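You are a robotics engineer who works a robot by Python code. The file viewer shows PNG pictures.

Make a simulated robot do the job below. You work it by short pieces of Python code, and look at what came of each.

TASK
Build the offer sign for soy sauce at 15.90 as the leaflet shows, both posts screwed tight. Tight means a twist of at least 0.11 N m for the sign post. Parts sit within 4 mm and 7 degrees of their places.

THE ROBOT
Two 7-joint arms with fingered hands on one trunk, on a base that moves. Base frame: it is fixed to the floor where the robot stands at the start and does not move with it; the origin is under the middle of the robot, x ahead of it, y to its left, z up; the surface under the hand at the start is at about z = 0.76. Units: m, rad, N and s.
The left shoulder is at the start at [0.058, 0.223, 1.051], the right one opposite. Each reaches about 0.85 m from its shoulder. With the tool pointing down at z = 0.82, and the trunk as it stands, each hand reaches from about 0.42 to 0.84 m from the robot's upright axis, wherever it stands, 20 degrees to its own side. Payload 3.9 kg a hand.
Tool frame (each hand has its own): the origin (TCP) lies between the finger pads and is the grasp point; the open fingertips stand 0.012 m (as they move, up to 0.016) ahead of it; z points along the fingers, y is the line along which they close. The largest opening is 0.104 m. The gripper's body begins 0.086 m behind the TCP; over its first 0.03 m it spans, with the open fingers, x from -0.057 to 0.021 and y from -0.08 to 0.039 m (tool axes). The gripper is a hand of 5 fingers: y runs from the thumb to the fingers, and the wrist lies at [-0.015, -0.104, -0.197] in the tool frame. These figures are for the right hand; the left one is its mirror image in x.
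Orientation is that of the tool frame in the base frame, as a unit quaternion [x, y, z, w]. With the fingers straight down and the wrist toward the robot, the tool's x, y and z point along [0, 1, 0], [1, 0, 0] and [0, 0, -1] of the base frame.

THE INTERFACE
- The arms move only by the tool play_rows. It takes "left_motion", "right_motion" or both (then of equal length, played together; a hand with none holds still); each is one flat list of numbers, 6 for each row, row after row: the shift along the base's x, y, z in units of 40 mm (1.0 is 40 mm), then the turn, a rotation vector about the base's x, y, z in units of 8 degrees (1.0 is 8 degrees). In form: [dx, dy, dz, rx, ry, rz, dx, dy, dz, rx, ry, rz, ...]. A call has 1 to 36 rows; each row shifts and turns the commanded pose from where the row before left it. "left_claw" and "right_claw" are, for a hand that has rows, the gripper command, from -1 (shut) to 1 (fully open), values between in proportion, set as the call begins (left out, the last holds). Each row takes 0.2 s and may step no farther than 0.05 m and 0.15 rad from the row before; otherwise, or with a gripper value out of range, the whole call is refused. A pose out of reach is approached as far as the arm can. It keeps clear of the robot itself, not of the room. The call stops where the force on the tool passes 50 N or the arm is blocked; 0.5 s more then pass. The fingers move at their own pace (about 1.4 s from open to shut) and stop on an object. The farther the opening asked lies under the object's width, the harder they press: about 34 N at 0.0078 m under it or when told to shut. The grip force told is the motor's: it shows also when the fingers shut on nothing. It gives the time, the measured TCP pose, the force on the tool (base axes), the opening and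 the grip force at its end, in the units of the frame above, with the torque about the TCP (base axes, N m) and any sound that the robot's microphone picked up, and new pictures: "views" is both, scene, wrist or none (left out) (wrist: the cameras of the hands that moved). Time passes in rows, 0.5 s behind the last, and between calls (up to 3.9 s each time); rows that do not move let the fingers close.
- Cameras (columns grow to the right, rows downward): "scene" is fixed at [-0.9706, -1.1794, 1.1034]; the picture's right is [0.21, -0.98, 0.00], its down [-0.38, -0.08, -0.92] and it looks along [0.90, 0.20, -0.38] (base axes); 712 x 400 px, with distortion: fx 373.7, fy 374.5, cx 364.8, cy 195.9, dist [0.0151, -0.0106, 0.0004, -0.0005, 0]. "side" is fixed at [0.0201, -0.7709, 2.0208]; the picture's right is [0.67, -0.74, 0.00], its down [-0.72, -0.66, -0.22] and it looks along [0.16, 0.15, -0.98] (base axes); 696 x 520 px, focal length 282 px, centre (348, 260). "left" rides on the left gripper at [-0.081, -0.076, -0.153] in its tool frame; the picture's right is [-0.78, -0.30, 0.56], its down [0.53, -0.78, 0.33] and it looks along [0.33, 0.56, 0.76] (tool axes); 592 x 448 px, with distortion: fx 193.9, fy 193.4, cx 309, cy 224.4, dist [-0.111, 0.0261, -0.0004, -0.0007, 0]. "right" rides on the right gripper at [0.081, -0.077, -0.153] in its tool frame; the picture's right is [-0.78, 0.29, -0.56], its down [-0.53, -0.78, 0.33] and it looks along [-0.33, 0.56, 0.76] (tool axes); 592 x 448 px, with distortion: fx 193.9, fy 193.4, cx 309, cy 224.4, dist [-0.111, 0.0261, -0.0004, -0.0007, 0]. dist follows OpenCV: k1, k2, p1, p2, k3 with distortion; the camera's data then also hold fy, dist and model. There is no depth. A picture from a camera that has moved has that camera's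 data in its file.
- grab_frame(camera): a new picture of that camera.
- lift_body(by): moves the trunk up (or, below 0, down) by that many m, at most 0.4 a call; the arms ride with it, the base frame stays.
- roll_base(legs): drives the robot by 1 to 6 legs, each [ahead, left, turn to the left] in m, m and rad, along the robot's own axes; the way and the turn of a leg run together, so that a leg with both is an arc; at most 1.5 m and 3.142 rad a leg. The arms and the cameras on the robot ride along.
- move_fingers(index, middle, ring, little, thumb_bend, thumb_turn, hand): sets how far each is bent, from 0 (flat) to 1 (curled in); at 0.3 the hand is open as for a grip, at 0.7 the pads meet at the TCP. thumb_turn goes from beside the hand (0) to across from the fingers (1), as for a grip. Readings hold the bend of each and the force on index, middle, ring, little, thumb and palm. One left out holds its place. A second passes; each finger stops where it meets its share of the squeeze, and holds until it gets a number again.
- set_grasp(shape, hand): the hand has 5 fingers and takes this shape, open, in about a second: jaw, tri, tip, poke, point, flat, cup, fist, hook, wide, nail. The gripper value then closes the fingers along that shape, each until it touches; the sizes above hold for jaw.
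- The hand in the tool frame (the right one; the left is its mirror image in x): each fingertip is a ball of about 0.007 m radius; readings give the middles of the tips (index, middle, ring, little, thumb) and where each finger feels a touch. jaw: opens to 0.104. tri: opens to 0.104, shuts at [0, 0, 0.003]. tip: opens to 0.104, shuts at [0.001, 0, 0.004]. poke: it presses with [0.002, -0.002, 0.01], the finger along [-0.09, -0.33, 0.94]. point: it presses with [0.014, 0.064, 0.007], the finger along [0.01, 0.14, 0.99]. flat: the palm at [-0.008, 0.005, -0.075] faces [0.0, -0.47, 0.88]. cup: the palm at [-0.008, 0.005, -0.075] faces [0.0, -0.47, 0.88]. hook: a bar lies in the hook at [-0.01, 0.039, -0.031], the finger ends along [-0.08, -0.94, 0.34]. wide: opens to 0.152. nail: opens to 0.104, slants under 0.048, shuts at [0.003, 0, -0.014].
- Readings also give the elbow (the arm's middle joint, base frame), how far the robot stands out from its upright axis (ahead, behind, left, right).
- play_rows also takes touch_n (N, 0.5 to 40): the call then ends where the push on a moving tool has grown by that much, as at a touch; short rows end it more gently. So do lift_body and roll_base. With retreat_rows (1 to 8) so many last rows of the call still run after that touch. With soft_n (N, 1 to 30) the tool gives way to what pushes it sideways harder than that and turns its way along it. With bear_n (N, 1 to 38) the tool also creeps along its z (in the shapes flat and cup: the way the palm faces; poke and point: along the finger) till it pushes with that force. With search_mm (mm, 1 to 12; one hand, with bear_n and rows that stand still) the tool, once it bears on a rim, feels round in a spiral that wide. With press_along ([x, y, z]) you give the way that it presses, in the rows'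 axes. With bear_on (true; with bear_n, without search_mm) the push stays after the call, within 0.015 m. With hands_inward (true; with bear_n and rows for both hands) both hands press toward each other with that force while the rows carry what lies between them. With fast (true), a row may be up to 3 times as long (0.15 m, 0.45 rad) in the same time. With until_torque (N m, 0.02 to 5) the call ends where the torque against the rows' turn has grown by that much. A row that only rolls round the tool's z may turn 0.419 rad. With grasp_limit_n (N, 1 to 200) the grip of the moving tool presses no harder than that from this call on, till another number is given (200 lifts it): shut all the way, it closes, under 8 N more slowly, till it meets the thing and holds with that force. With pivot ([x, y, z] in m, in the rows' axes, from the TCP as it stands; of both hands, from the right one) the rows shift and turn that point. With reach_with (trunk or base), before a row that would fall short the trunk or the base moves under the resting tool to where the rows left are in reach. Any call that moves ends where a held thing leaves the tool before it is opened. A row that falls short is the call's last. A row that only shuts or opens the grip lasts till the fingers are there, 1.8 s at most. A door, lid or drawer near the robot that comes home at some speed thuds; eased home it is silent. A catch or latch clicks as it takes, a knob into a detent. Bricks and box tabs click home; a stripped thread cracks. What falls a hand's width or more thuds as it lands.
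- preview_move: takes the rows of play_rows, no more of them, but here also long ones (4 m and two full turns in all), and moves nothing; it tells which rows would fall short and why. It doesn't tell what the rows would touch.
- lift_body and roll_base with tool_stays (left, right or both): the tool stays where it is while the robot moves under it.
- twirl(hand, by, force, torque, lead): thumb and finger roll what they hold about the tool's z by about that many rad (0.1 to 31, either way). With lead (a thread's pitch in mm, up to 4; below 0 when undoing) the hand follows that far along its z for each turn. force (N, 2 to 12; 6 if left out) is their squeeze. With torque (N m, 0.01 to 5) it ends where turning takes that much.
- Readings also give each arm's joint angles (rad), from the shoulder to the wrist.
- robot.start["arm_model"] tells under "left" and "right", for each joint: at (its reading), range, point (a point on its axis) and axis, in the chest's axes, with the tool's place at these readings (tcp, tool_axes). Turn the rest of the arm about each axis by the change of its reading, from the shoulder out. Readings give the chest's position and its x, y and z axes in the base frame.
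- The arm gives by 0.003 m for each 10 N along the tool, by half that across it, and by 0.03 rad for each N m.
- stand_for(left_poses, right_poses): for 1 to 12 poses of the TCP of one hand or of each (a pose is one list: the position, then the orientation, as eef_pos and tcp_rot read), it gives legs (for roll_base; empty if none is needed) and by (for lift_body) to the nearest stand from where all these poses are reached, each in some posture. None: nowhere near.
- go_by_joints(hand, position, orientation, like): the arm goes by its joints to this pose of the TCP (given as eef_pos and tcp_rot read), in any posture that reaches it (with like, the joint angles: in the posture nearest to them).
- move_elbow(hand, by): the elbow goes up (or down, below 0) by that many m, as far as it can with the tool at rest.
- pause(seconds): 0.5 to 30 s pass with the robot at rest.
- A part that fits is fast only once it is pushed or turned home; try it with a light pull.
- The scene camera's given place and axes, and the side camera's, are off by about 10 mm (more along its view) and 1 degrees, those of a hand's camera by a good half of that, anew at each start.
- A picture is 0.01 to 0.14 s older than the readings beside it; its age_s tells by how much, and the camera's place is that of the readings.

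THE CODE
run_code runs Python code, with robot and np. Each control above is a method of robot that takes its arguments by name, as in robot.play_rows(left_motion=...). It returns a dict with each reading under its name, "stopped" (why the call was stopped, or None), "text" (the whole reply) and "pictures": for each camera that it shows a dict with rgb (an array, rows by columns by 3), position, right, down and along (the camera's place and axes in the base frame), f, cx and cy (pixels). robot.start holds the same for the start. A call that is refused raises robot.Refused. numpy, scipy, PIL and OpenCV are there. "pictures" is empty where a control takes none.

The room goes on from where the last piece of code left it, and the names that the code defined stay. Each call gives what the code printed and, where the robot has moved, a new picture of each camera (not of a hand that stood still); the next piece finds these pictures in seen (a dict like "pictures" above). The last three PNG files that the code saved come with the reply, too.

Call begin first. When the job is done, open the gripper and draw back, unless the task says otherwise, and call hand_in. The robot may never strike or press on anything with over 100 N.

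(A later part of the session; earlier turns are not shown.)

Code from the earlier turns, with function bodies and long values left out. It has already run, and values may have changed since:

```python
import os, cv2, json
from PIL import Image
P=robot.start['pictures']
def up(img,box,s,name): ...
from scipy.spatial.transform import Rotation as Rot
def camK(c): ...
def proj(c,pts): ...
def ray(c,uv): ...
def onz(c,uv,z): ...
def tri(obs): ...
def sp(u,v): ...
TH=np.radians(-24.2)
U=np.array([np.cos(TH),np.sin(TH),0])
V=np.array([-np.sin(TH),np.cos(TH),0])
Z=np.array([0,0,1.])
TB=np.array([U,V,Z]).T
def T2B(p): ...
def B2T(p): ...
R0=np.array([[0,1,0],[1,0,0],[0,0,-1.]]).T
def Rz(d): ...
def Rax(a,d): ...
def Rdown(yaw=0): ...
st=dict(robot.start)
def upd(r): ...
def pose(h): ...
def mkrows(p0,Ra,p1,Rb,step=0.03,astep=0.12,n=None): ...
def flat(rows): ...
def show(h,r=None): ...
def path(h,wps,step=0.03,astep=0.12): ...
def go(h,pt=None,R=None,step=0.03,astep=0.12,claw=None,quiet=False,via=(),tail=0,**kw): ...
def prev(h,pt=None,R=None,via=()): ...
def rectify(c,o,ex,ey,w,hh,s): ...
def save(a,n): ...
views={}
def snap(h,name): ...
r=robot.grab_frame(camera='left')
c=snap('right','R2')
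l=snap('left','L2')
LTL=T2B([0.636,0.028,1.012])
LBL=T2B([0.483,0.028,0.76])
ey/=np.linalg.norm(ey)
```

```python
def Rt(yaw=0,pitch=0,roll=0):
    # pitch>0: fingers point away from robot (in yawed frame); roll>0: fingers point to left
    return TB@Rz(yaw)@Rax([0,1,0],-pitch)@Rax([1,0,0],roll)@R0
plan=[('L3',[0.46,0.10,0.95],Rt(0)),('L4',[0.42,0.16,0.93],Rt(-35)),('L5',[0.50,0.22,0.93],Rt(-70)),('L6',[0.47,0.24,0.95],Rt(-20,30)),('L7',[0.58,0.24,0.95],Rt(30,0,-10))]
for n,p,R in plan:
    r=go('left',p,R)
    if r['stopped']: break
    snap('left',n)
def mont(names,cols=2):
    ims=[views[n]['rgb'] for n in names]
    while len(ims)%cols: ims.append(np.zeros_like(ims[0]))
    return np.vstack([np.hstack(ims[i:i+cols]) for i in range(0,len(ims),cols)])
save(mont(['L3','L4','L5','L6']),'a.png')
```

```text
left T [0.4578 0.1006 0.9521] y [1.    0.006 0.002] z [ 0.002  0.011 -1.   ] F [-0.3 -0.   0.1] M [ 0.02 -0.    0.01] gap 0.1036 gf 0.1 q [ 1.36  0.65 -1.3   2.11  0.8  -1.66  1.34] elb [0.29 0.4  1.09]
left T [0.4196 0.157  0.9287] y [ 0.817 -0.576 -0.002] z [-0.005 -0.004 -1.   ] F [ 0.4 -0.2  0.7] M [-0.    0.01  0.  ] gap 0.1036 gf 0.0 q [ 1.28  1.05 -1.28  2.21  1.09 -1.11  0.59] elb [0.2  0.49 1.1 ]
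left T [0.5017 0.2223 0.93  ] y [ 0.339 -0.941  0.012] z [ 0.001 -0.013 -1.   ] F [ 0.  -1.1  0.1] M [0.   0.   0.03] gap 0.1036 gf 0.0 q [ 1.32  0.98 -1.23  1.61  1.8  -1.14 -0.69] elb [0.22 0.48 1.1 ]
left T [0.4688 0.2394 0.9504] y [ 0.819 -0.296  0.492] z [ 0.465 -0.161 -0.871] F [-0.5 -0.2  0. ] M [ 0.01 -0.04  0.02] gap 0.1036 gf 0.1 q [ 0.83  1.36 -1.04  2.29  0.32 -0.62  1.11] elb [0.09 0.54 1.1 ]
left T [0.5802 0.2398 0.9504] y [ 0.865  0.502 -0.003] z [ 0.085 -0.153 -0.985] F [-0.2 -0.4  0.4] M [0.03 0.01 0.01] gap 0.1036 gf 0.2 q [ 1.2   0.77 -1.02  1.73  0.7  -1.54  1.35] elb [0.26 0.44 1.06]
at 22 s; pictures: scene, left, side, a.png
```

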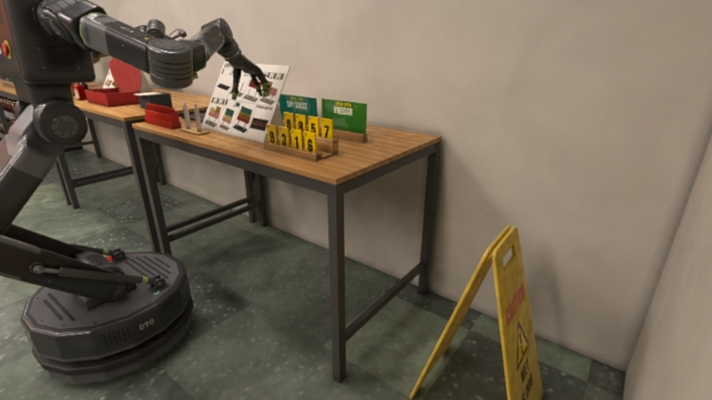

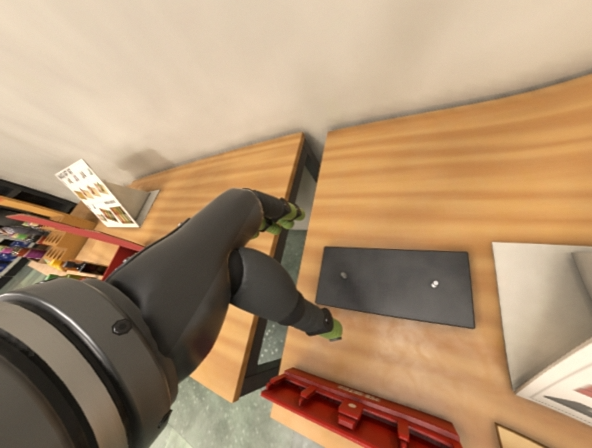

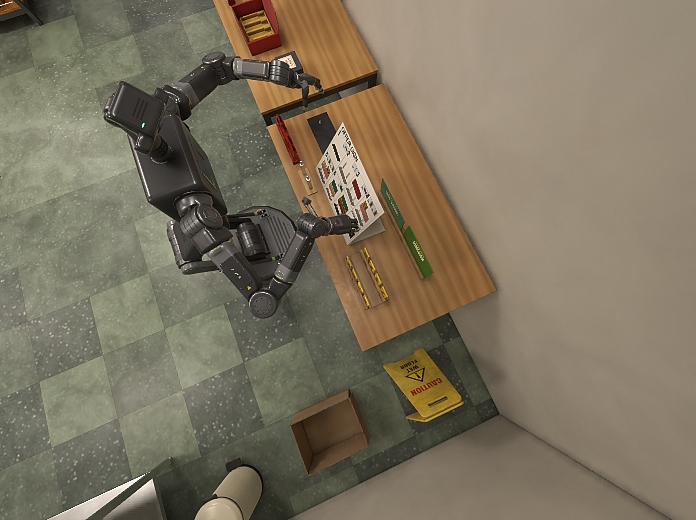

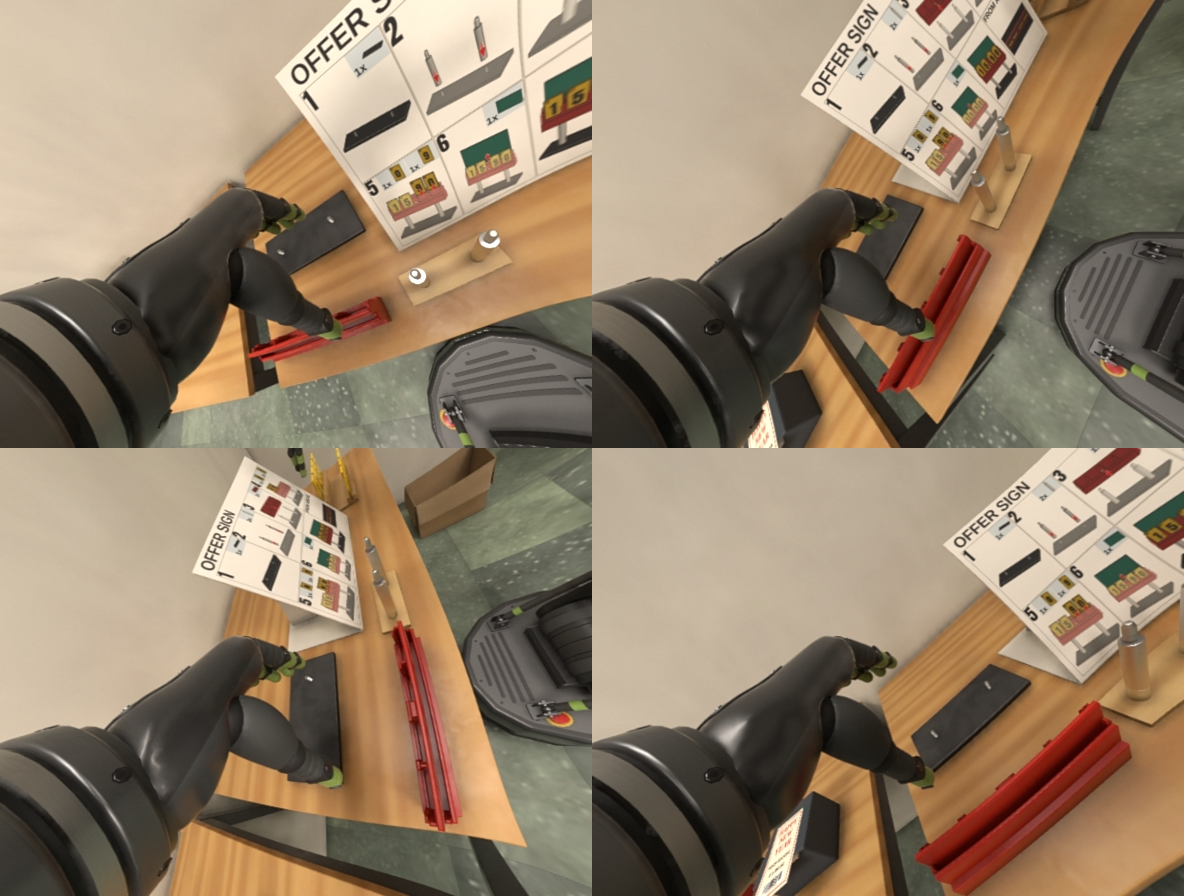

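```python
up(views['L7']['rgb'],(250,340,480,448),5,'a.png')
up(views['L6']['rgb'],(310,150,592,448),4,'b.png')
up(views['L5']['rgb'],(340,70,520,400),4,'c.png')
```

```text
at 22 s; pictures: a.png, b.png, c.png
```

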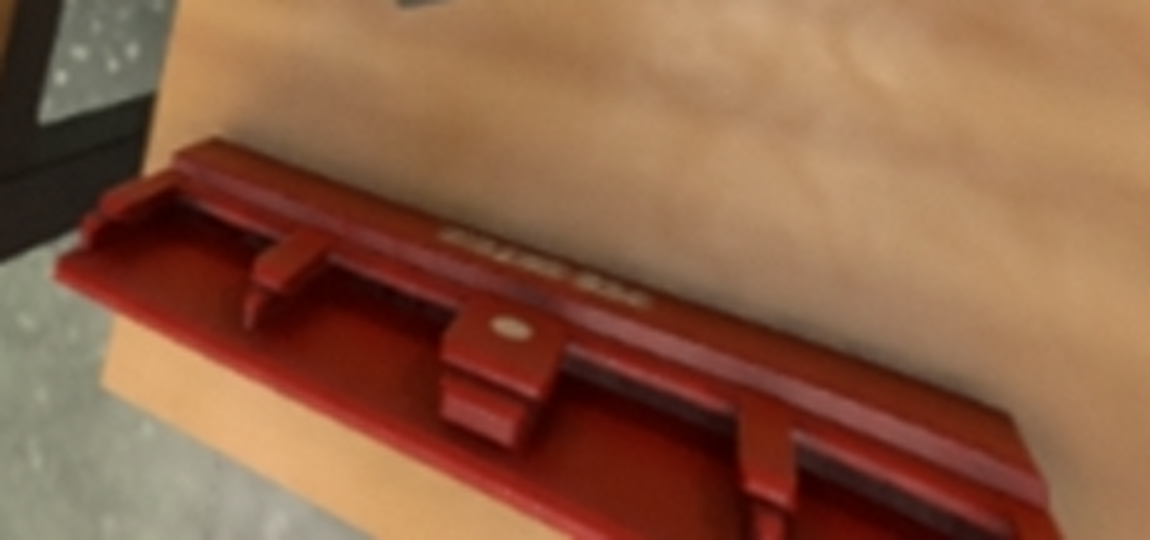

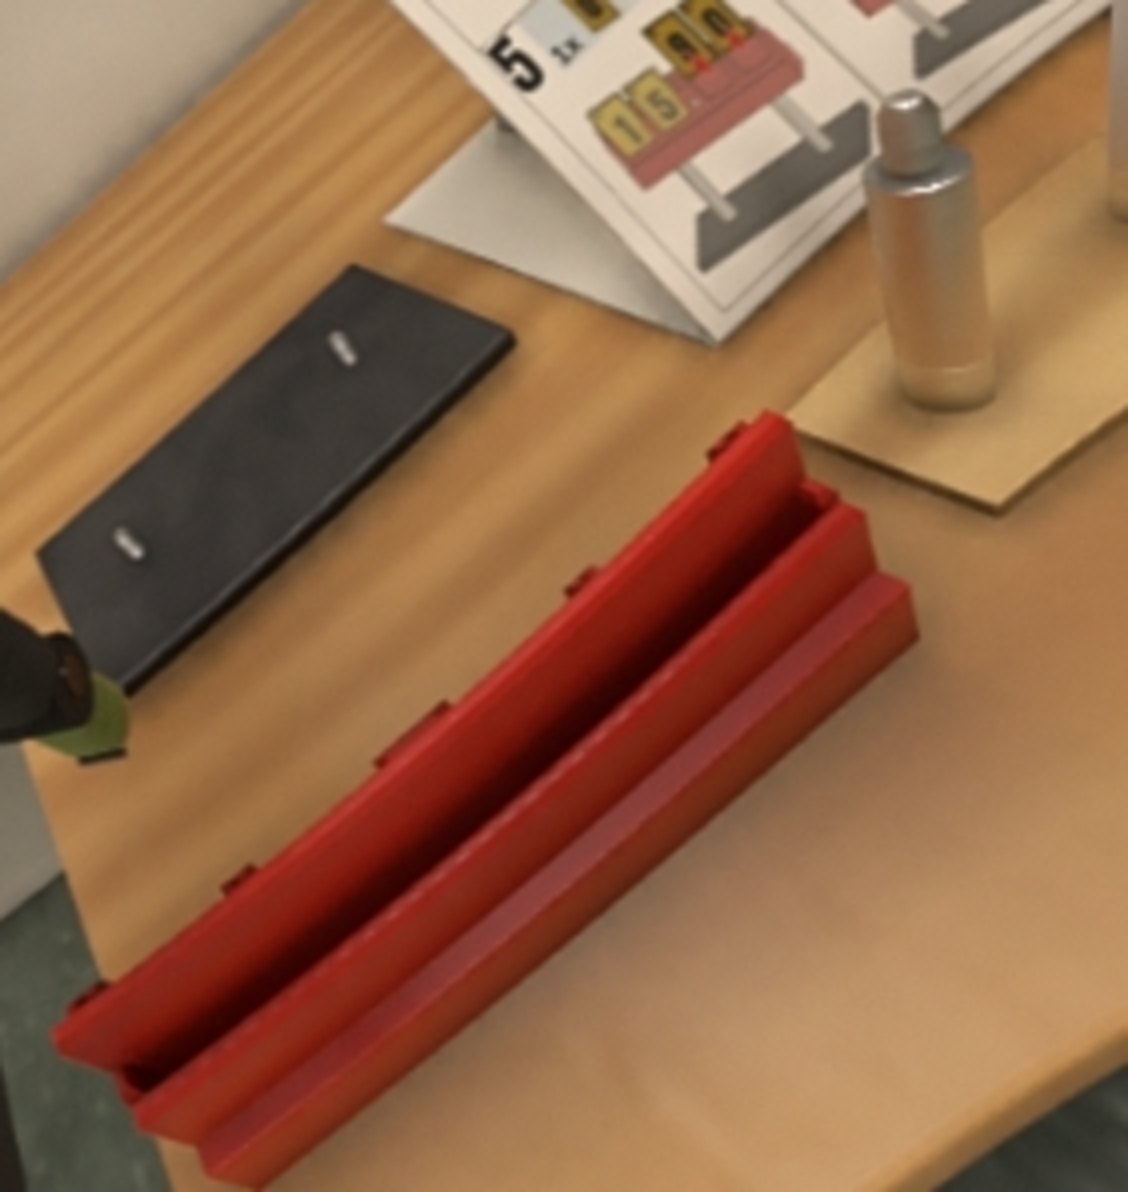

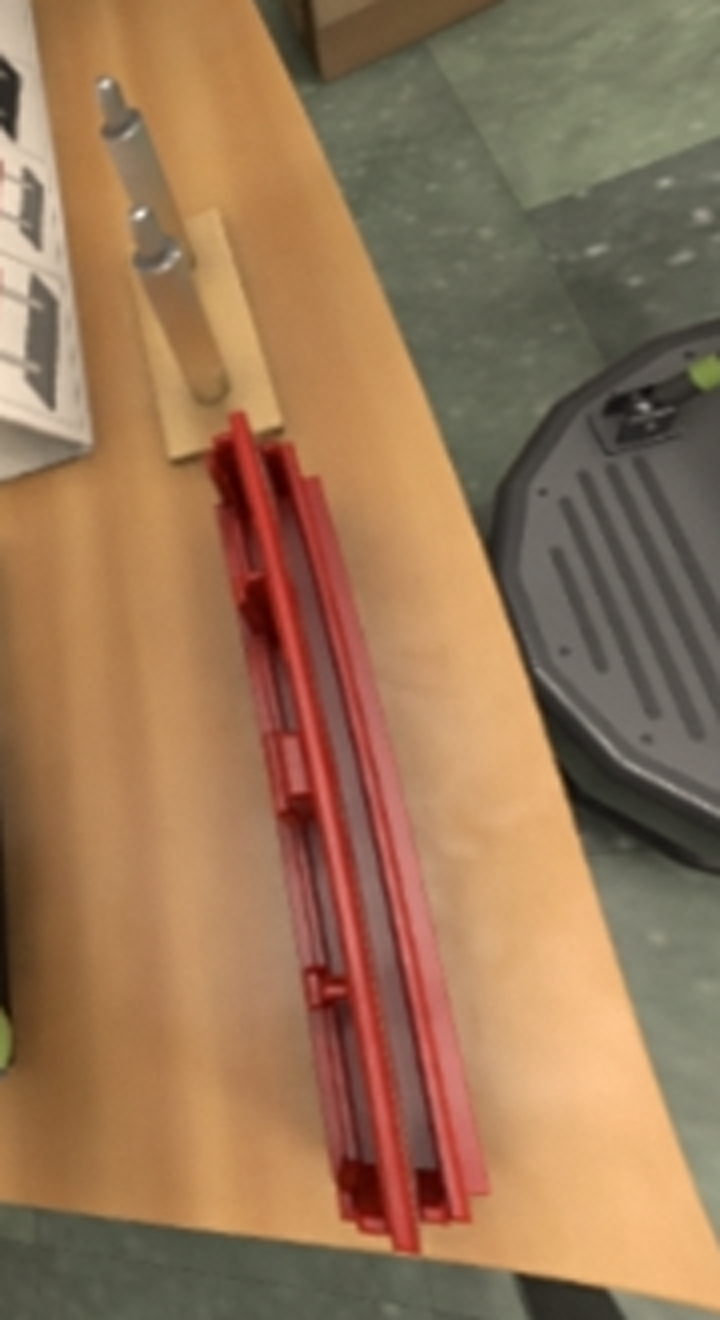

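```python
from scipy.optimize import least_squares
CAL={'left':np.zeros(6),'right':np.zeros(6)}
def cal(c,x=None):
    if 'hand' not in c: return c
    if x is None: x=CAL[c['hand']]
    R=np.array([c['right'],c['down'],c['along']],float)
    u,_,vt=np.linalg.svd(R);R=u@vt
    d=dict(c);d['position']=np.array(c['position'])+x[3:6]@R
    R2=Rot.from_rotvec(x[:3]).as_matrix()@R
    d['right'],d['down'],d['along']=R2
    return d
def CV(n): return cal(views[n])
for k,h in (('L0','left'),('R0','right')):
    c=dict(P[h]);c['hand']=h;c['tp']=np.array(robot.start[h+'_eef_pos']);c['tR']=Rot.from_quat(robot.start[h+'_tcp_rot']).as_matrix();views[k]=c
def handmask(h):
    m=np.full((448,592),255,np.uint8)
    if h=='left': poly=[(0,280),(100,265),(170,220),(230,175),(315,195),(312,235),(290,245),(310,290),(350,315),(350,348),(300,348),(235,318),(190,400),(170,448),(0,448)]
    else: poly=[(592,275),(490,258),(430,220),(375,186),(312,200),(312,235),(335,250),(315,290),(278,310),(278,340),(325,335),(385,305),(420,390),(460,448),(592,448)]
    cv2.fillPoly(m,[np.array(poly,np.int32)],0);m[:4]=0;m[-4:]=0;m[:,:4]=0;m[:,-4:]=0
    return m
def planetracks(names,o,ex,ey,w,hh,s,half=14,srch=16,thr=0.85,maxc=80,minang=0.35):
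    ims={};ms={}
    nrm=np.cross(ex,ey)
    for n in names:
        c=CV(n);g=cv2.cvtColor(rectify(c,o,ex,ey,w,hh,s),cv2.COLOR_RGB2GRAY).astype(np.float32)
        ims[n]=cv2.GaussianBlur(g,(0,0),1.2)
        c2=dict(c);c2['rgb']=handmask(c['hand']) if 'hand' in c else np.full(c['rgb'].shape[:2],255,np.uint8)
        m=rectify(c2,o,ex,ey,w,hh,s)>250
        xs,ys=np.meshgrid(np.arange(int(w*s))/s,np.arange(int(hh*s))/s)
        d=o+xs[...,None]*ex+ys[...,None]*ey-c['position'];d/=np.linalg.norm(d,axis=2,keepdims=True)
        m&=(d@nrm>minang)&(d@c['along']>0.45)
        ms[n]=cv2.erode(m.astype(np.uint8),np.ones((2*half+3,2*half+3),np.uint8),borderValue=0)
    tracks=[];used=np.ones_like(ms[names[0]])
    for ref in names:
        pts=cv2.goodFeaturesToTrack(ims[ref],maxc,0.05,half,mask=ms[ref]&used,blockSize=9)
        if pts is None: continue
        for x,y in pts.reshape(-1,2).astype(int):
            T=ims[ref][y-half:y+half+1,x-half:x+half+1]
            ob=[(ref,x,y)]
            for n in names:
                if n==ref or not ms[n][y,x]: continue
                y0=max(0,y-half-srch);x0=max(0,x-half-srch)
                W=ims[n][y0:y+half+srch+1,x0:x+half+srch+1]
                M=cv2.matchTemplate(W,T,cv2.TM_CCOEFF_NORMED);_,mx,_,(i,j)=cv2.minMaxLoc(M)
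                if mx<thr or i in(0,M.shape[1]-1) or j in(0,M.shape[0]-1): continue
                H=np.array([[M[j,i+1]+M[j,i-1]-2*mx,(M[j+1,i+1]+M[j-1,i-1]-M[j+1,i-1]-M[j-1,i+1])/4],[0,M[j+1,i]+M[j-1,i]-2*mx]]);H[1,0]=H[0,1]
                ev=np.linalg.eigvalsh(-H)
                if ev[0]<0.15*ev[1]: continue
                dd=-np.linalg.solve(H,[(M[j,i+1]-M[j,i-1])/2,(M[j+1,i]-M[j-1,i])/2])
                ob.append((n,x0+i+half+dd[0],y0+j+half+dd[1]))
            if len(ob)>=2:
                tracks.append([(n,proj(CV(n),o+a/s*ex+b/s*ey)[0]) for n,a,b in ob]);cv2.circle(used,(int(x),int(y)),half//2,0,-1)
    return tracks
def resid(tracks,cals,names=None,ret=False):
    # midpoint triangulation; angular residuals in px
    nm=sorted({n for t in tracks for n,_ in t})
    cs={n:camK(cal(views[n],cals.get(views[n].get('hand')))) for n in nm}
    global _pre
    ti,ni,dirs=_pre
    Rs=np.array([cs[n][2] for n in nm])[ni];ps=np.array([cs[n][3] for n in nm])[ni]
    v=np.einsum('ij,ijk->ik',dirs,Rs)
    M=np.eye(3)-v[:,:,None]*v[:,None,:]
    A=np.zeros((len(tracks),3,3));b=np.zeros((len(tracks),3))
    np.add.at(A,ti,M);np.add.at(b,ti,np.einsum('ijk,ik->ij',M,ps))
    X=np.linalg.solve(A+1e-9*np.eye(3),b[...,None])[...,0]
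    d=X[ti]-ps
    e=np.einsum('ijk,ik->ij',M,d)/np.linalg.norm(d,axis=1,keepdims=True)*194
    return (e,X) if ret else e.ravel()
def prep(tracks):
    global _pre
    nm=sorted({n for t in tracks for n,_ in t});ti=[];ni=[];dirs=[]
    for i,t in enumerate(tracks):
        for n,uv in t:
            K,d,_,_=camK(views[n]);q=cv2.undistortPointsIter(np.array(uv,float).reshape(-1,1,2),K,d,None,None,(3,100,1e-9)).ravel()
            q=np.r_[q,1];dirs.append(q/np.linalg.norm(q));ti.append(i);ni.append(nm.index(n))
    _pre=(np.array(ti),np.array(ni),np.array(dirs));return nm
def calib(tracks,hands):
    nm=prep(tracks)
    def f(x):
        cs=dict(CAL);cs.update({h:x[6*i:6*i+6] for i,h in enumerate(hands)})
        return np.r_[resid(tracks,cs),x/np.tile([.01]*3+[.006]*3,len(hands))*0.3]
    s=least_squares(f,np.concatenate([CAL[h] for h in hands]),loss='soft_l1',f_scale=0.4,x_scale=0.005)
    for i,h in enumerate(hands): CAL[h]=s.x[6*i:6*i+6]
    e,X=resid(tracks,CAL,ret=True);en=np.linalg.norm(e,axis=1)
    print('cal',{h:CAL[h] for h in hands},'sd',np.sqrt(np.diag(np.linalg.inv(s.jac.T@s.jac)))*0.4)
    print({n:(int((_pre[1]==i).sum()),round(float(np.median(en[_pre[1]==i])),2)) for i,n in enumerate(nm)})
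    return X
Ln=['L3','L6','L4','L5','L0','L1','L2','L7']
for it in range(2):
    t1=planetracks(Ln,LTL-0.01*V,-V,ey,0.385,0.29,1200,half=14,srch=14 if it==0 else 10,thr=0.8)
    t2=planetracks(Ln,T2B([0.9,0.33,0.763]),-V,-U,0.5,0.54,1000,half=12,srch=14 if it==0 else 10,thr=0.9)
    print(len(t1),len(t2))
    X=calib(t1+t2,['left'])
Xt=B2T(X[:len(t1)]);A=np.c_[Xt[:,1],Xt[:,2],np.ones(len(Xt))]
co=least_squares(lambda c:A@c-Xt[:,0],[0,.6,0],loss='soft_l1',f_scale=0.001).x;print(co,np.median(abs(A@co-Xt[:,0])))
print(B2T(X[len(t1):]))
```

```text
257 71
cal {'left': array([ 0.005 ,  0.0008, -0.0028, -0.0001, -0.0036,  0.004 ])} sd [0.0005 0.0005 0.0004 0.0002 0.0002 0.0002]
{'L0': (165, 0.27), 'L1': (91, 0.17), 'L2': (56, 0.26), 'L3': (233, 0.39), 'L4': (244, 0.24), 'L5': (213, 0.14), 'L6': (257, 0.11), 'L7': (11, 0.39)}
224 45
cal {'left': array([ 0.0047,  0.001 , -0.0026, -0.0001, -0.0035,  0.004 ])} sd [0.0006 0.0006 0.0005 0.0003 0.0003 0.0002]
{'L0': (139, 0.27), 'L1': (73, 0.17), 'L2': (40, 0.26), 'L3': (199, 0.33), 'L4': (205, 0.23), 'L5': (117, 0.12), 'L6': (199, 0.1), 'L7': (7, 0.47)}
[0.0298 0.5747 0.0409] 0.00041059211650446015
[[ 0.5882 -0.053   0.751 ]
 [ 0.5811 -0.1499  0.7597]
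 [ 0.5944  0.112   0.781 ]
 [ 0.4942  0.0158  0.7842]
 [ 0.4994 -0.0055  0.7951]
 [ 0.605   0.1155  0.7876]
 [ 0.5492  0.0675  0.7667]
 [ 0.5263 -0.068   0.751 ]
 [ 0.3934  0.0996  0.7654]
 [ 0.5016  0.0066  0.7964]
 [ 0.4847  0.0308  0.7677]
 [ 0.4921  0.0182  0.7876]
 [ 0.5977  0.2538  0.7777]
 [ 0.5638 -0.0336  0.7628]
 [ 0.5956  0.1159  0.7777]
 [ 0.6541  0.0665  0.7719]
 [ 0.4544  0.1382  0.7674]
 [ 0.4575  0.2039  0.7674]
 [ 0.6707  0.0244  0.7663]
 [ 0.4641  0.2989  0.7587]
 [ 0.4601  0.2317  0.7594]
 [ 0.4185  0.0259  0.7679]
 [ 0.4943  0.0162  0.7849]
 [ 0.5252 -0.1242  0.7763]
 [ 0.4016  0.0526  0.7691]
 [ 0.4492  0.0989  0.7677]
 [ 0.4526  0.1577  0.7641]
 [ 0.4453  0.0517  0.7683]
 [ 0.403  -0.0807  0.7677]
 [ 0.4141  0.0503  0.7683]
 [ 0.4331  0.0509  0.7679]
 [ 0.4185 -0.0539  0.7693]
 [ 0.4935  0.0187  0.7869]
 [ 0.5822 -0.1541  0.7594]
 [ 0.5796 -0.0324  0.781 ]
 [ 0.5645 -0.0305  0.7733]
 [ 0.5621 -0.0421  0.7744]
 [ 0.6035  0.116   0.7831]
 [ 0.4902 -0.0681  0.7922]
 [ 0.4882 -0.0917  0.7863]
 [ 0.5432 -0.0616  0.7808]
 [ 0.551   0.3024  0.7719]
 [ 0.5788 -0.0286  0.78  ]
 [ 0.6545  0.3001  0.7761]
 [ 0.6542  0.0666  0.772 ]]
at 22 s; pictures: none, as the robot has not moved
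```

```python
def grid(im,a0,b0,da,db,s,g,col=(0,255,255)):
    # a: horizontal coordinate, b: vertical
    im=im.copy();H,W=im.shape[:2];ov=im.copy()
    a1=a0+da*W/s;b1=b0+db*H/s
    for k in range(int(np.ceil(min(a0,a1)/g)),int(np.floor(max(a0,a1)/g))+1):
        x=int(round((k*g-a0)*da*s));cv2.line(ov,(x,0),(x,H),col,1);cv2.putText(im,'%d'%round(k*g*1000),(x+2,11),0,0.38,col,1);cv2.putText(ov,'%d'%round(k*g*1000),(x+2,11),0,0.38,col,1)
    for k in range(int(np.ceil(min(b0,b1)/g)),int(np.floor(max(b0,b1)/g))+1):
        y=int(round((k*g-b0)*db*s));cv2.line(ov,(0,y),(W,y),col,1);cv2.putText(im,'%d'%round(k*g*1000),(2,y-2),0,0.38,col,1);cv2.putText(ov,'%d'%round(k*g*1000),(2,y-2),0,0.38,col,1)
    return cv2.addWeighted(ov,0.3,im,0.7,0)
def gam(im,g): return (255*(im/255.)**g).astype(np.uint8)
def topv(n,u0,u1,v0,v1,z,s=3000,g=0.02,ga=1):
    im=gam(rectify(CV(n),T2B([u1,v1,z]),-V,-U,v1-v0,u1-u0,s),ga);im=grid(im,v1,u1,-1,-1,s,g);cv2.putText(im,n,(30,im.shape[0]-6),0,0.5,(255,255,255),1);return im
def frontv(n,v0,v1,z0,z1,u,s=3000,g=0.02,ga=1):
    im=gam(rectify(CV(n),T2B([u,v1,z1]),-V,-Z,v1-v0,z1-z0,s),ga);im=grid(im,v1,z1,-1,-1,s,g);cv2.putText(im,n,(30,im.shape[0]-6),0,0.5,(255,255,255),1);return im
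def sidev(n,u0,u1,z0,z1,v,s=3000,g=0.02,ga=1):
    im=gam(rectify(CV(n),T2B([u0,v,z1]),U,-Z,u1-u0,z1-z0,s),ga);im=grid(im,u0,z1,1,-1,s,g);cv2.putText(im,n,(30,im.shape[0]-6),0,0.5,(255,255,255),1);return im
def tile(ims,cols):
    H=max(i.shape[0] for i in ims);W=max(i.shape[1] for i in ims)
    ims=[np.pad(i,((0,H-i.shape[0]+2),(0,W-i.shape[1]+2),(0,0))) for i in ims]
    while len(ims)%cols: ims.append(np.zeros_like(ims[0]))
    return np.vstack([np.hstack(ims[i:i+cols]) for i in range(0,len(ims),cols)])
save(tile([topv(n,0.53,0.67,0.05,0.32,0.772,2500,ga=0.7) for n in ['L0','L2','L3','L5','L6','L7']],2),'a.png')
save(tile([frontv(n,-0.08,0.06,0.75,0.90,0.425,3500) for n in ['L4','L6','R1','R2']],2),'b.png')
save(tile([topv(n,0.38,0.47,-0.09,0.07,0.85,4000) for n in ['L0','L3','L4','L5']],2),'c.png')
```

```text
at 22 s; pictures: a.png, b.png, c.png
```

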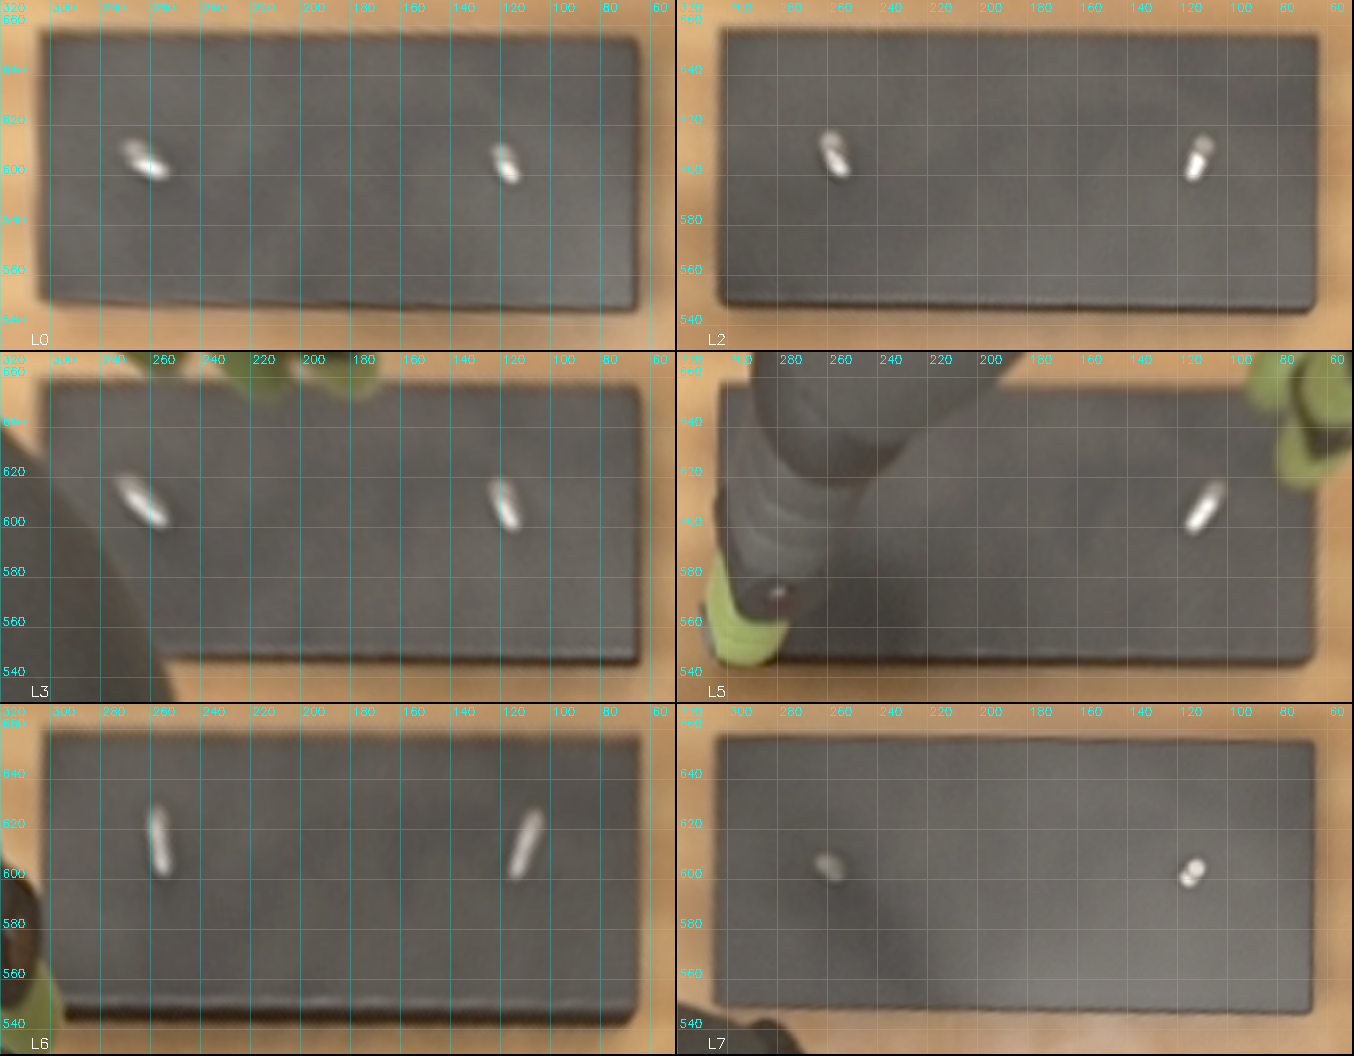

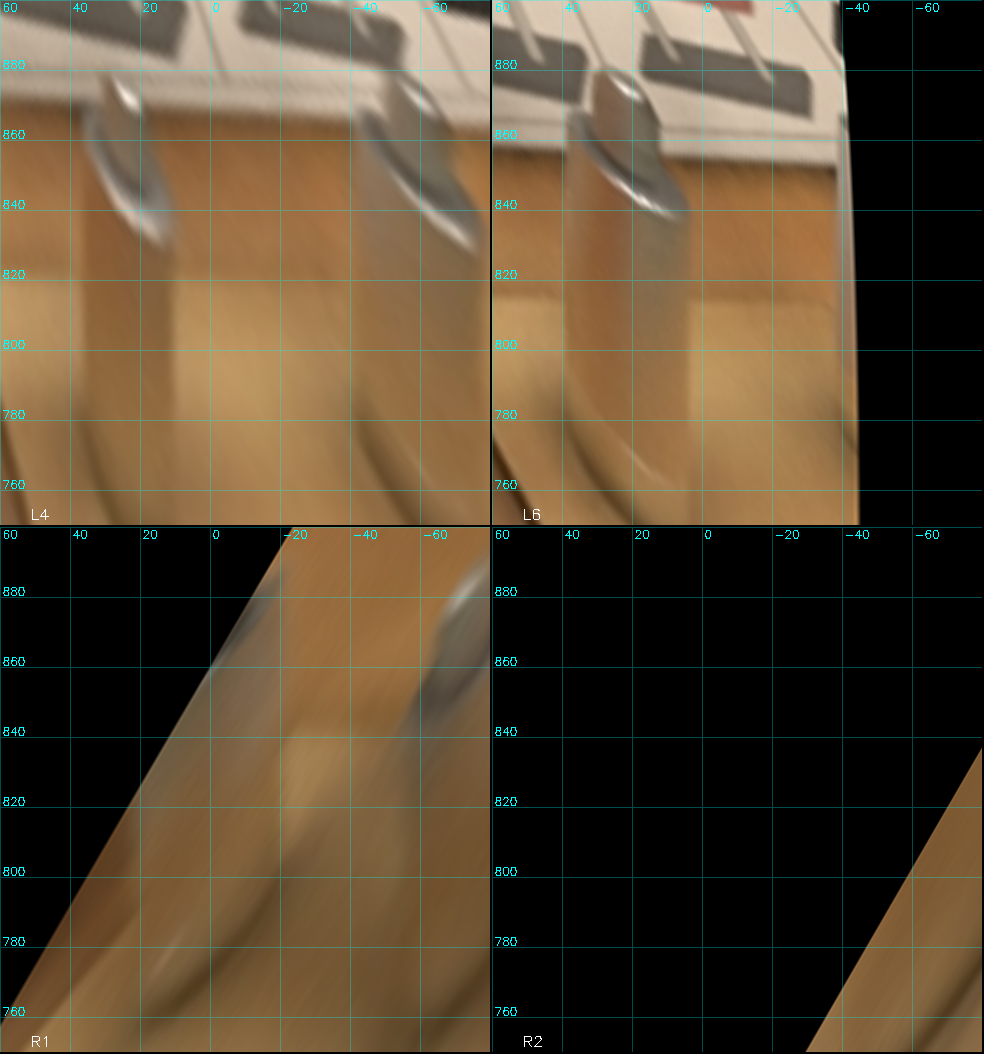

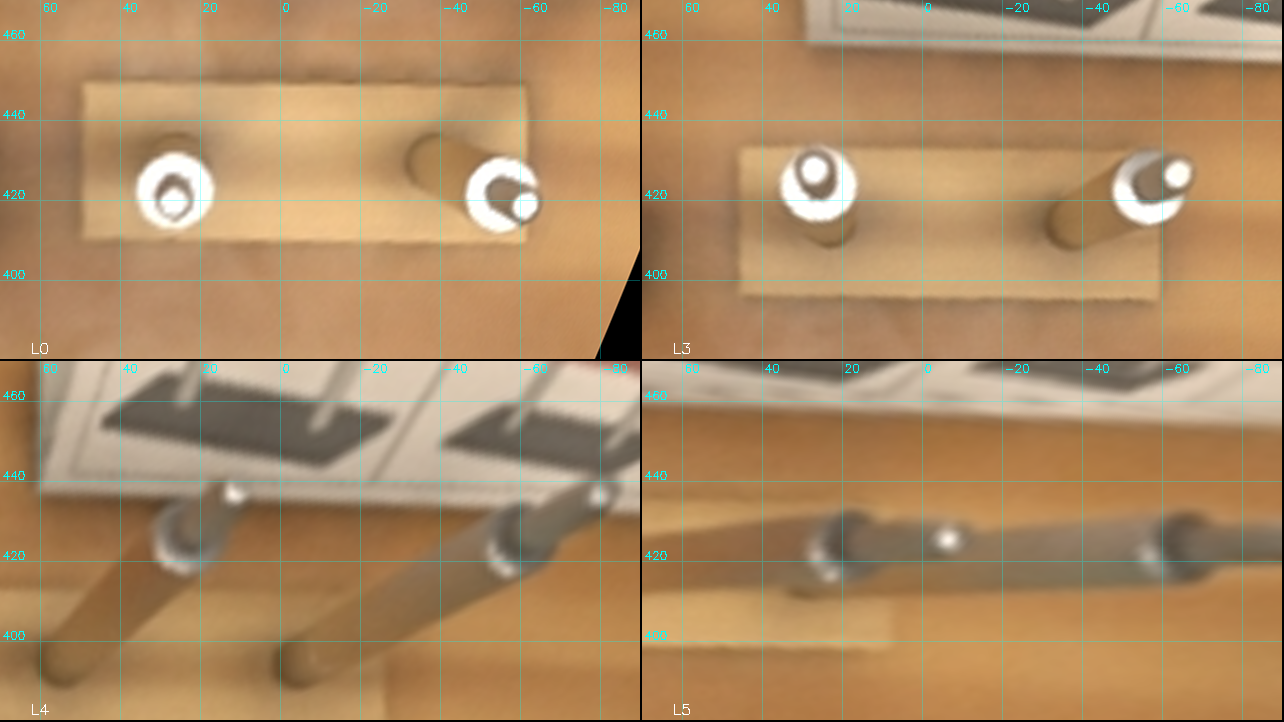

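```python
go('left',[0.48,0.22,0.98],Rt(0))
r=upd(robot.set_grasp(shape='tip',hand='left'));print(st['left_fingertips'],st['left_bend'],st['left_finger_gap'])
def grip(h,c,n=1,**kw):
    r=upd(robot.play_rows(**{h+'_motion':[0.]*6*n,h+'_claw':c},**kw))
    return r
def tips(h): print(h,st[h+'_shape'],'gap',st[h+'_finger_gap'],'gf',st[h+'_finger_force'],'ff',st[h+'_finger forces'],'tips',st[h+'_fingertips'])
for i,c in enumerate([0.,-0.4,-0.65,-1]):
    grip('left',c);tips('left');snap('left','Ltip%d'%i)
print(r['text'])
save(tile([cv2.resize(views['Ltip%d'%i]['rgb'][170:370,180:400],None,fx=2.7,fy=2.7,interpolation=cv2.INTER_CUBIC) for i in range(4)],2),'a.png')
```

```text
left T [0.4803 0.219  0.9817] y [ 1.    -0.002  0.006] z [ 0.006 -0.002 -1.   ] F [-0.5  0.8  0.1] M [ 0.01 -0.05  0.  ] gap 0.1036 gf 0.1 q [ 1.23  0.96 -1.02  2.1   0.92 -1.53  1.  ] elb [0.22 0.48 1.09]
[[0.0003, 0.057, 0.0028], [0.0088, -0.0044, -0.0456], [0.0251, -0.0075, -0.0539], [0.0366, -0.0087, -0.0571], [-0.001, -0.0586, 0.0015]] [0.31, 0.92, 0.93, 0.93, 0.3, 0.97] 0.1032
left tip gap 0.0508 gf 0.1 ff [0.1, 0.0, 0.1, 0.0, 0.0, 0.0] tips [[-0.0004, 0.032, 0.0048], [0.0088, -0.0036, -0.0469], [0.0256, -0.0067, -0.0559], [0.036, -0.0078, -0.0619], [0.0005, -0.0342, 0.0027]]
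left tip gap 0.0278 gf 0.0 ff [0.0, 0.0, 0.1, 0.0, 0.1, 0.1] tips [[-0.0005, 0.0211, 0.0039], [0.0091, -0.0046, -0.0467], [0.0256, -0.0067, -0.0559], [0.036, -0.0078, -0.0619], [-0.0003, -0.0235, 0.0029]]
left tip gap 0.0158 gf 0.1 ff [0.1, 0.1, 0.1, 0.1, 0.0, 0.0] tips [[-0.0019, 0.006, 0.0005], [0.0097, -0.0043, -0.0495], [0.0254, -0.0076, -0.0567], [0.0361, -0.0095, -0.0634], [-0.0003, -0.0074, -0.0001]]
left tip gap 0.0 gf 34.1 ff [0.0, 0.0, 0.1, 0.1, 0.0, 0.0] tips [[-0.0027, 0.0032, 0.0045], [0.0097, -0.0043, -0.0495], [0.0254, -0.0076, -0.0567], [0.0359, -0.0075, -0.0638], [0.0007, -0.0054, 0.0022]]
time_s: 24.6
left_eef_pos: [0.5276, 0.0017, 0.9805]
left_tcp_rot: [0.84, 0.543, 0.0, 0.003]
left_contact_force: [0.1, 0.4, 1.2]
left_moment: [0.01, 0.02, -0.02]
left_finger_gap: 0.1032
left_finger_force: 0.1
left_shape: tip
left_bend: [0.31, 0.92, 0.93, 0.93, 0.3, 0.97]
left_finger forces: [0.0, 0.0, 0.2, 0.0, 0.0, 0.0]
left_fingertips: [[0.0003, 0.057, 0.0028], [0.0088, -0.0044, -0.0456], [0.0251, -0.0075, -0.0539], [0.0366, -0.0087, -0.0571], [-0.001, -0.0586, 0.0015]]
left_joint angles: [1.229, 0.955, -1.018, 2.098, 0.925, -1.531, 0.995]
left_elbow: [0.3956, 0.3477, 1.0907]
right_eef_pos: [0.2667, -0.505, 0.931]
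right_tcp_rot: [0.838, 0.545, -0.001, -0.002]
right_contact_force: [0.3, 0.7, -0.6]
right_moment: [0.03, -0.01, -0.01]
right_finger_gap: 0.1037
right_finger_force: 0.0
right_shape: jaw
right_bend: [0.3, 0.3, 0.3, 0.3, 0.3, 0.97]
right_finger forces: [0.0, 0.0, 0.0, 0.0, 0.0, 0.1]
right_fingertips: [[0.0063, 0.0579, 0.0034], [-0.0104, 0.059, 0.0044], [-0.0277, 0.0586, -0.0003], [-0.0434, 0.0572, -0.0187], [-0.0007, -0.0583, 0.0023]]
right_joint angles: [0.55, 1.196, -0.396, 2.086, 0.965, -1.318, 0.634]
right_elbow: [-0.1242, -0.5171, 1.0518]
trunk travel left (down, up): [-0.273, 0.118]
robot x, y, heading: [0.0007, -0.0002, -0.426]
stands out: [0.547, 0.382, 0.555, 0.604]
chest position: [-0.0139, 0.0048, 1.1586]
chest axes: [[0.9094, -0.4127, -0.0525], [0.4133, 0.9106, 0.0005], [0.0476, -0.0221, 0.9986]]
at 30 s; pictures: scene, left, side, a.png
```

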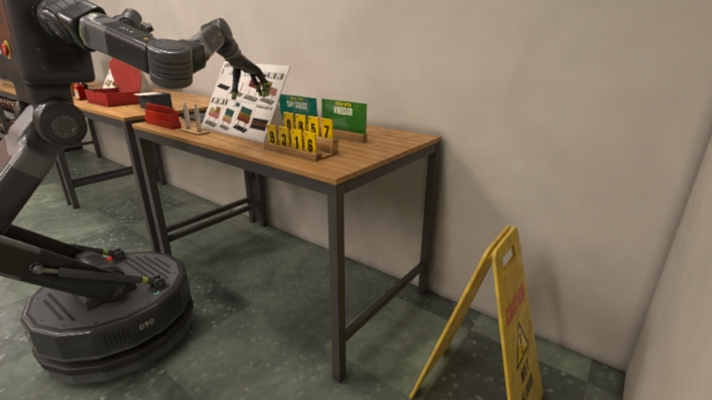

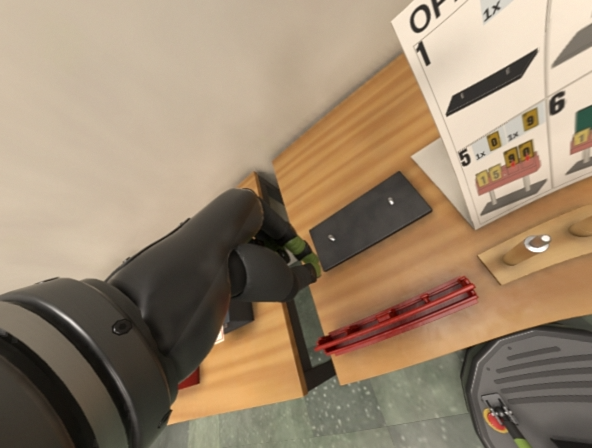

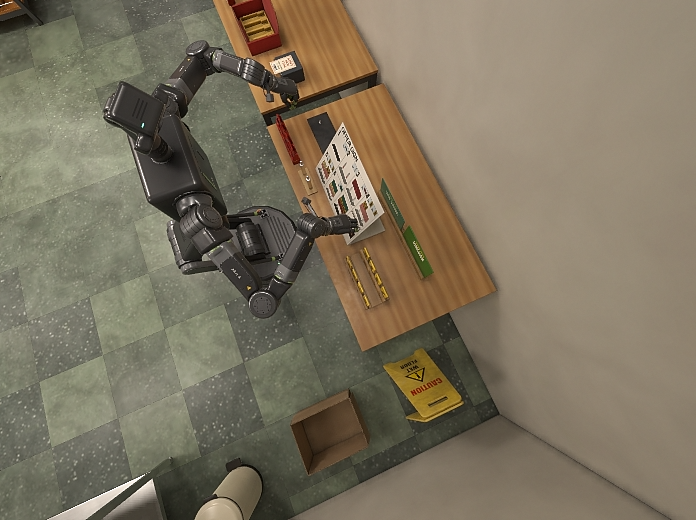

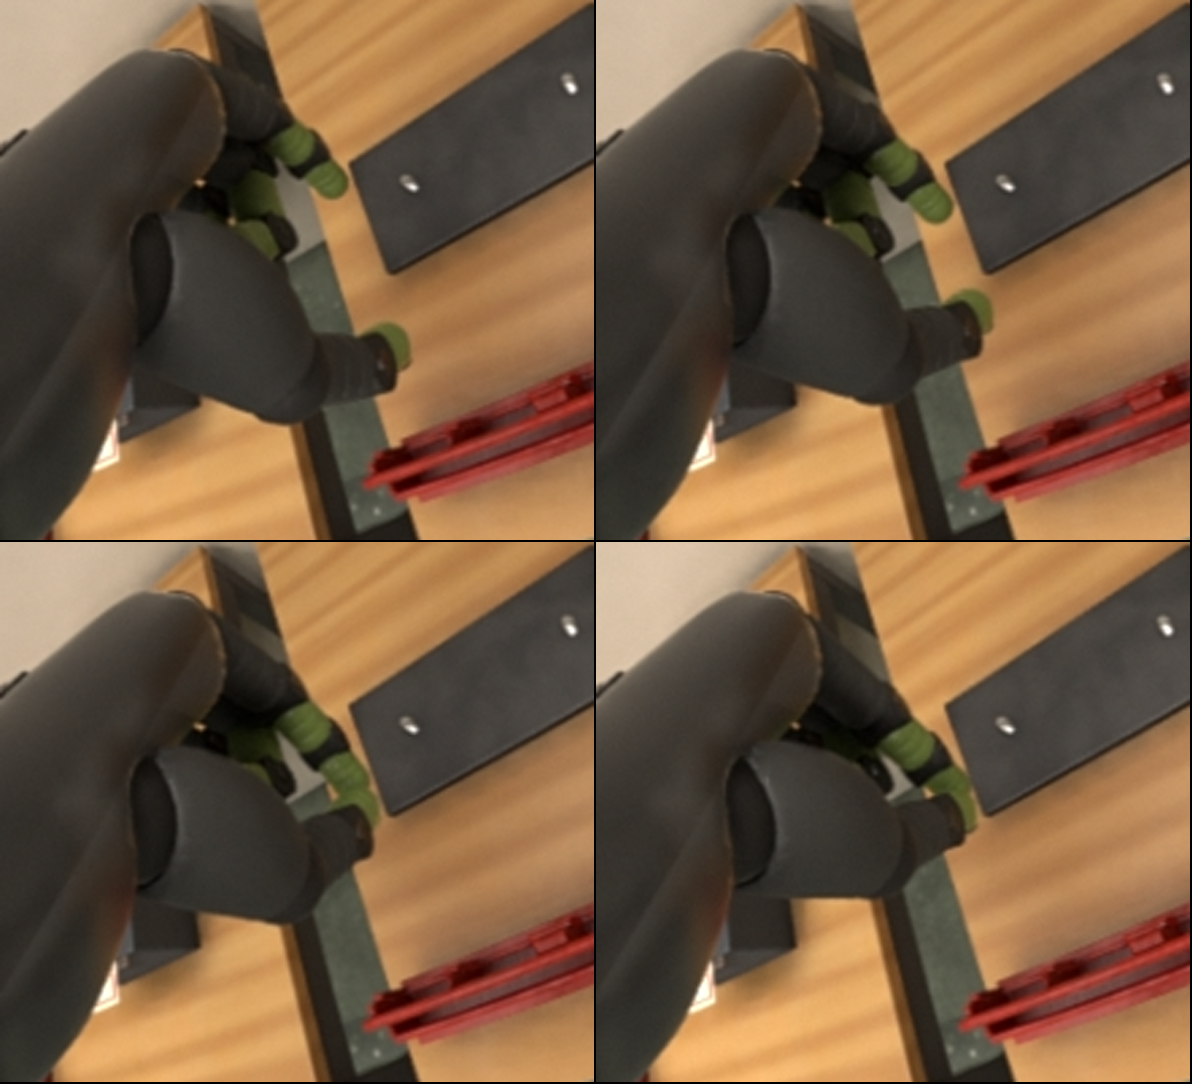

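```python
for c in [-0.3,-0.5,-0.6,-0.7,-0.8,-0.6,-0.3]:
    grip('left',c,3);print(c,end=' ');tips('left')
```

```text
-0.3 left tip gap 0.0361 gf 0.0 ff [0.0, 0.1, 0.0, 0.0, 0.0, 0.1] tips [[-0.0002, 0.0247, 0.0038], [0.0085, -0.0044, -0.0475], [0.0242, -0.0074, -0.0556], [0.0364, -0.0081, -0.062], [-0.0003, -0.0261, 0.0031]]
-0.5 left tip gap 0.0234 gf 0.0 ff [0.1, 0.1, 0.1, 0.1, 0.0, 0.0] tips [[0.0001, 0.0201, 0.0044], [0.0085, -0.0044, -0.0475], [0.0249, -0.0069, -0.0543], [0.0367, -0.0078, -0.0612], [-0.0004, -0.0205, 0.0025]]
-0.6 left tip gap 0.0202 gf 0.1 ff [0.0, 0.1, 0.1, 0.0, 0.0, 0.0] tips [[0.0006, 0.0157, 0.0042], [0.0085, -0.0044, -0.0475], [0.0249, -0.0069, -0.0543], [0.0356, -0.008, -0.0621], [0.0007, -0.0177, 0.0031]]
-0.7 left tip gap 0.014 gf 0.0 ff [0.0, 0.0, 0.0, 0.0, 0.0, 0.0] tips [[-0.0005, 0.0135, 0.0033], [0.0097, -0.0033, -0.0472], [0.0249, -0.0069, -0.0543], [0.0355, -0.0082, -0.0607], [0.0003, -0.0152, 0.0032]]
-0.8 left tip gap 0.0114 gf 0.1 ff [0.0, 0.0, 0.0, 0.0, 0.1, 0.0] tips [[-0.0009, 0.0119, 0.0042], [0.0088, -0.0042, -0.0468], [0.0249, -0.0069, -0.0543], [0.0363, -0.008, -0.0606], [0.0003, -0.0129, 0.0026]]
-0.6 left tip gap 0.022 gf 0.1 ff [0.0, 0.1, 0.0, 0.0, 0.0, 0.0] tips [[0.0002, 0.0168, 0.0037], [0.0088, -0.0042, -0.0468], [0.0249, -0.0069, -0.0543], [0.0363, -0.008, -0.0606], [-0.0001, -0.0184, 0.0034]]
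-0.3 left tip gap 0.037 gf 0.0 ff [0.1, 0.0, 0.0, 0.1, 0.0, 0.0] tips [[-0.0004, 0.025, 0.0044], [0.0088, -0.0042, -0.0468], [0.0249, -0.0069, -0.0543], [0.0363, -0.008, -0.0606], [0.0002, -0.0255, 0.0028]]
at 38 s; pictures: scene, left, side
```

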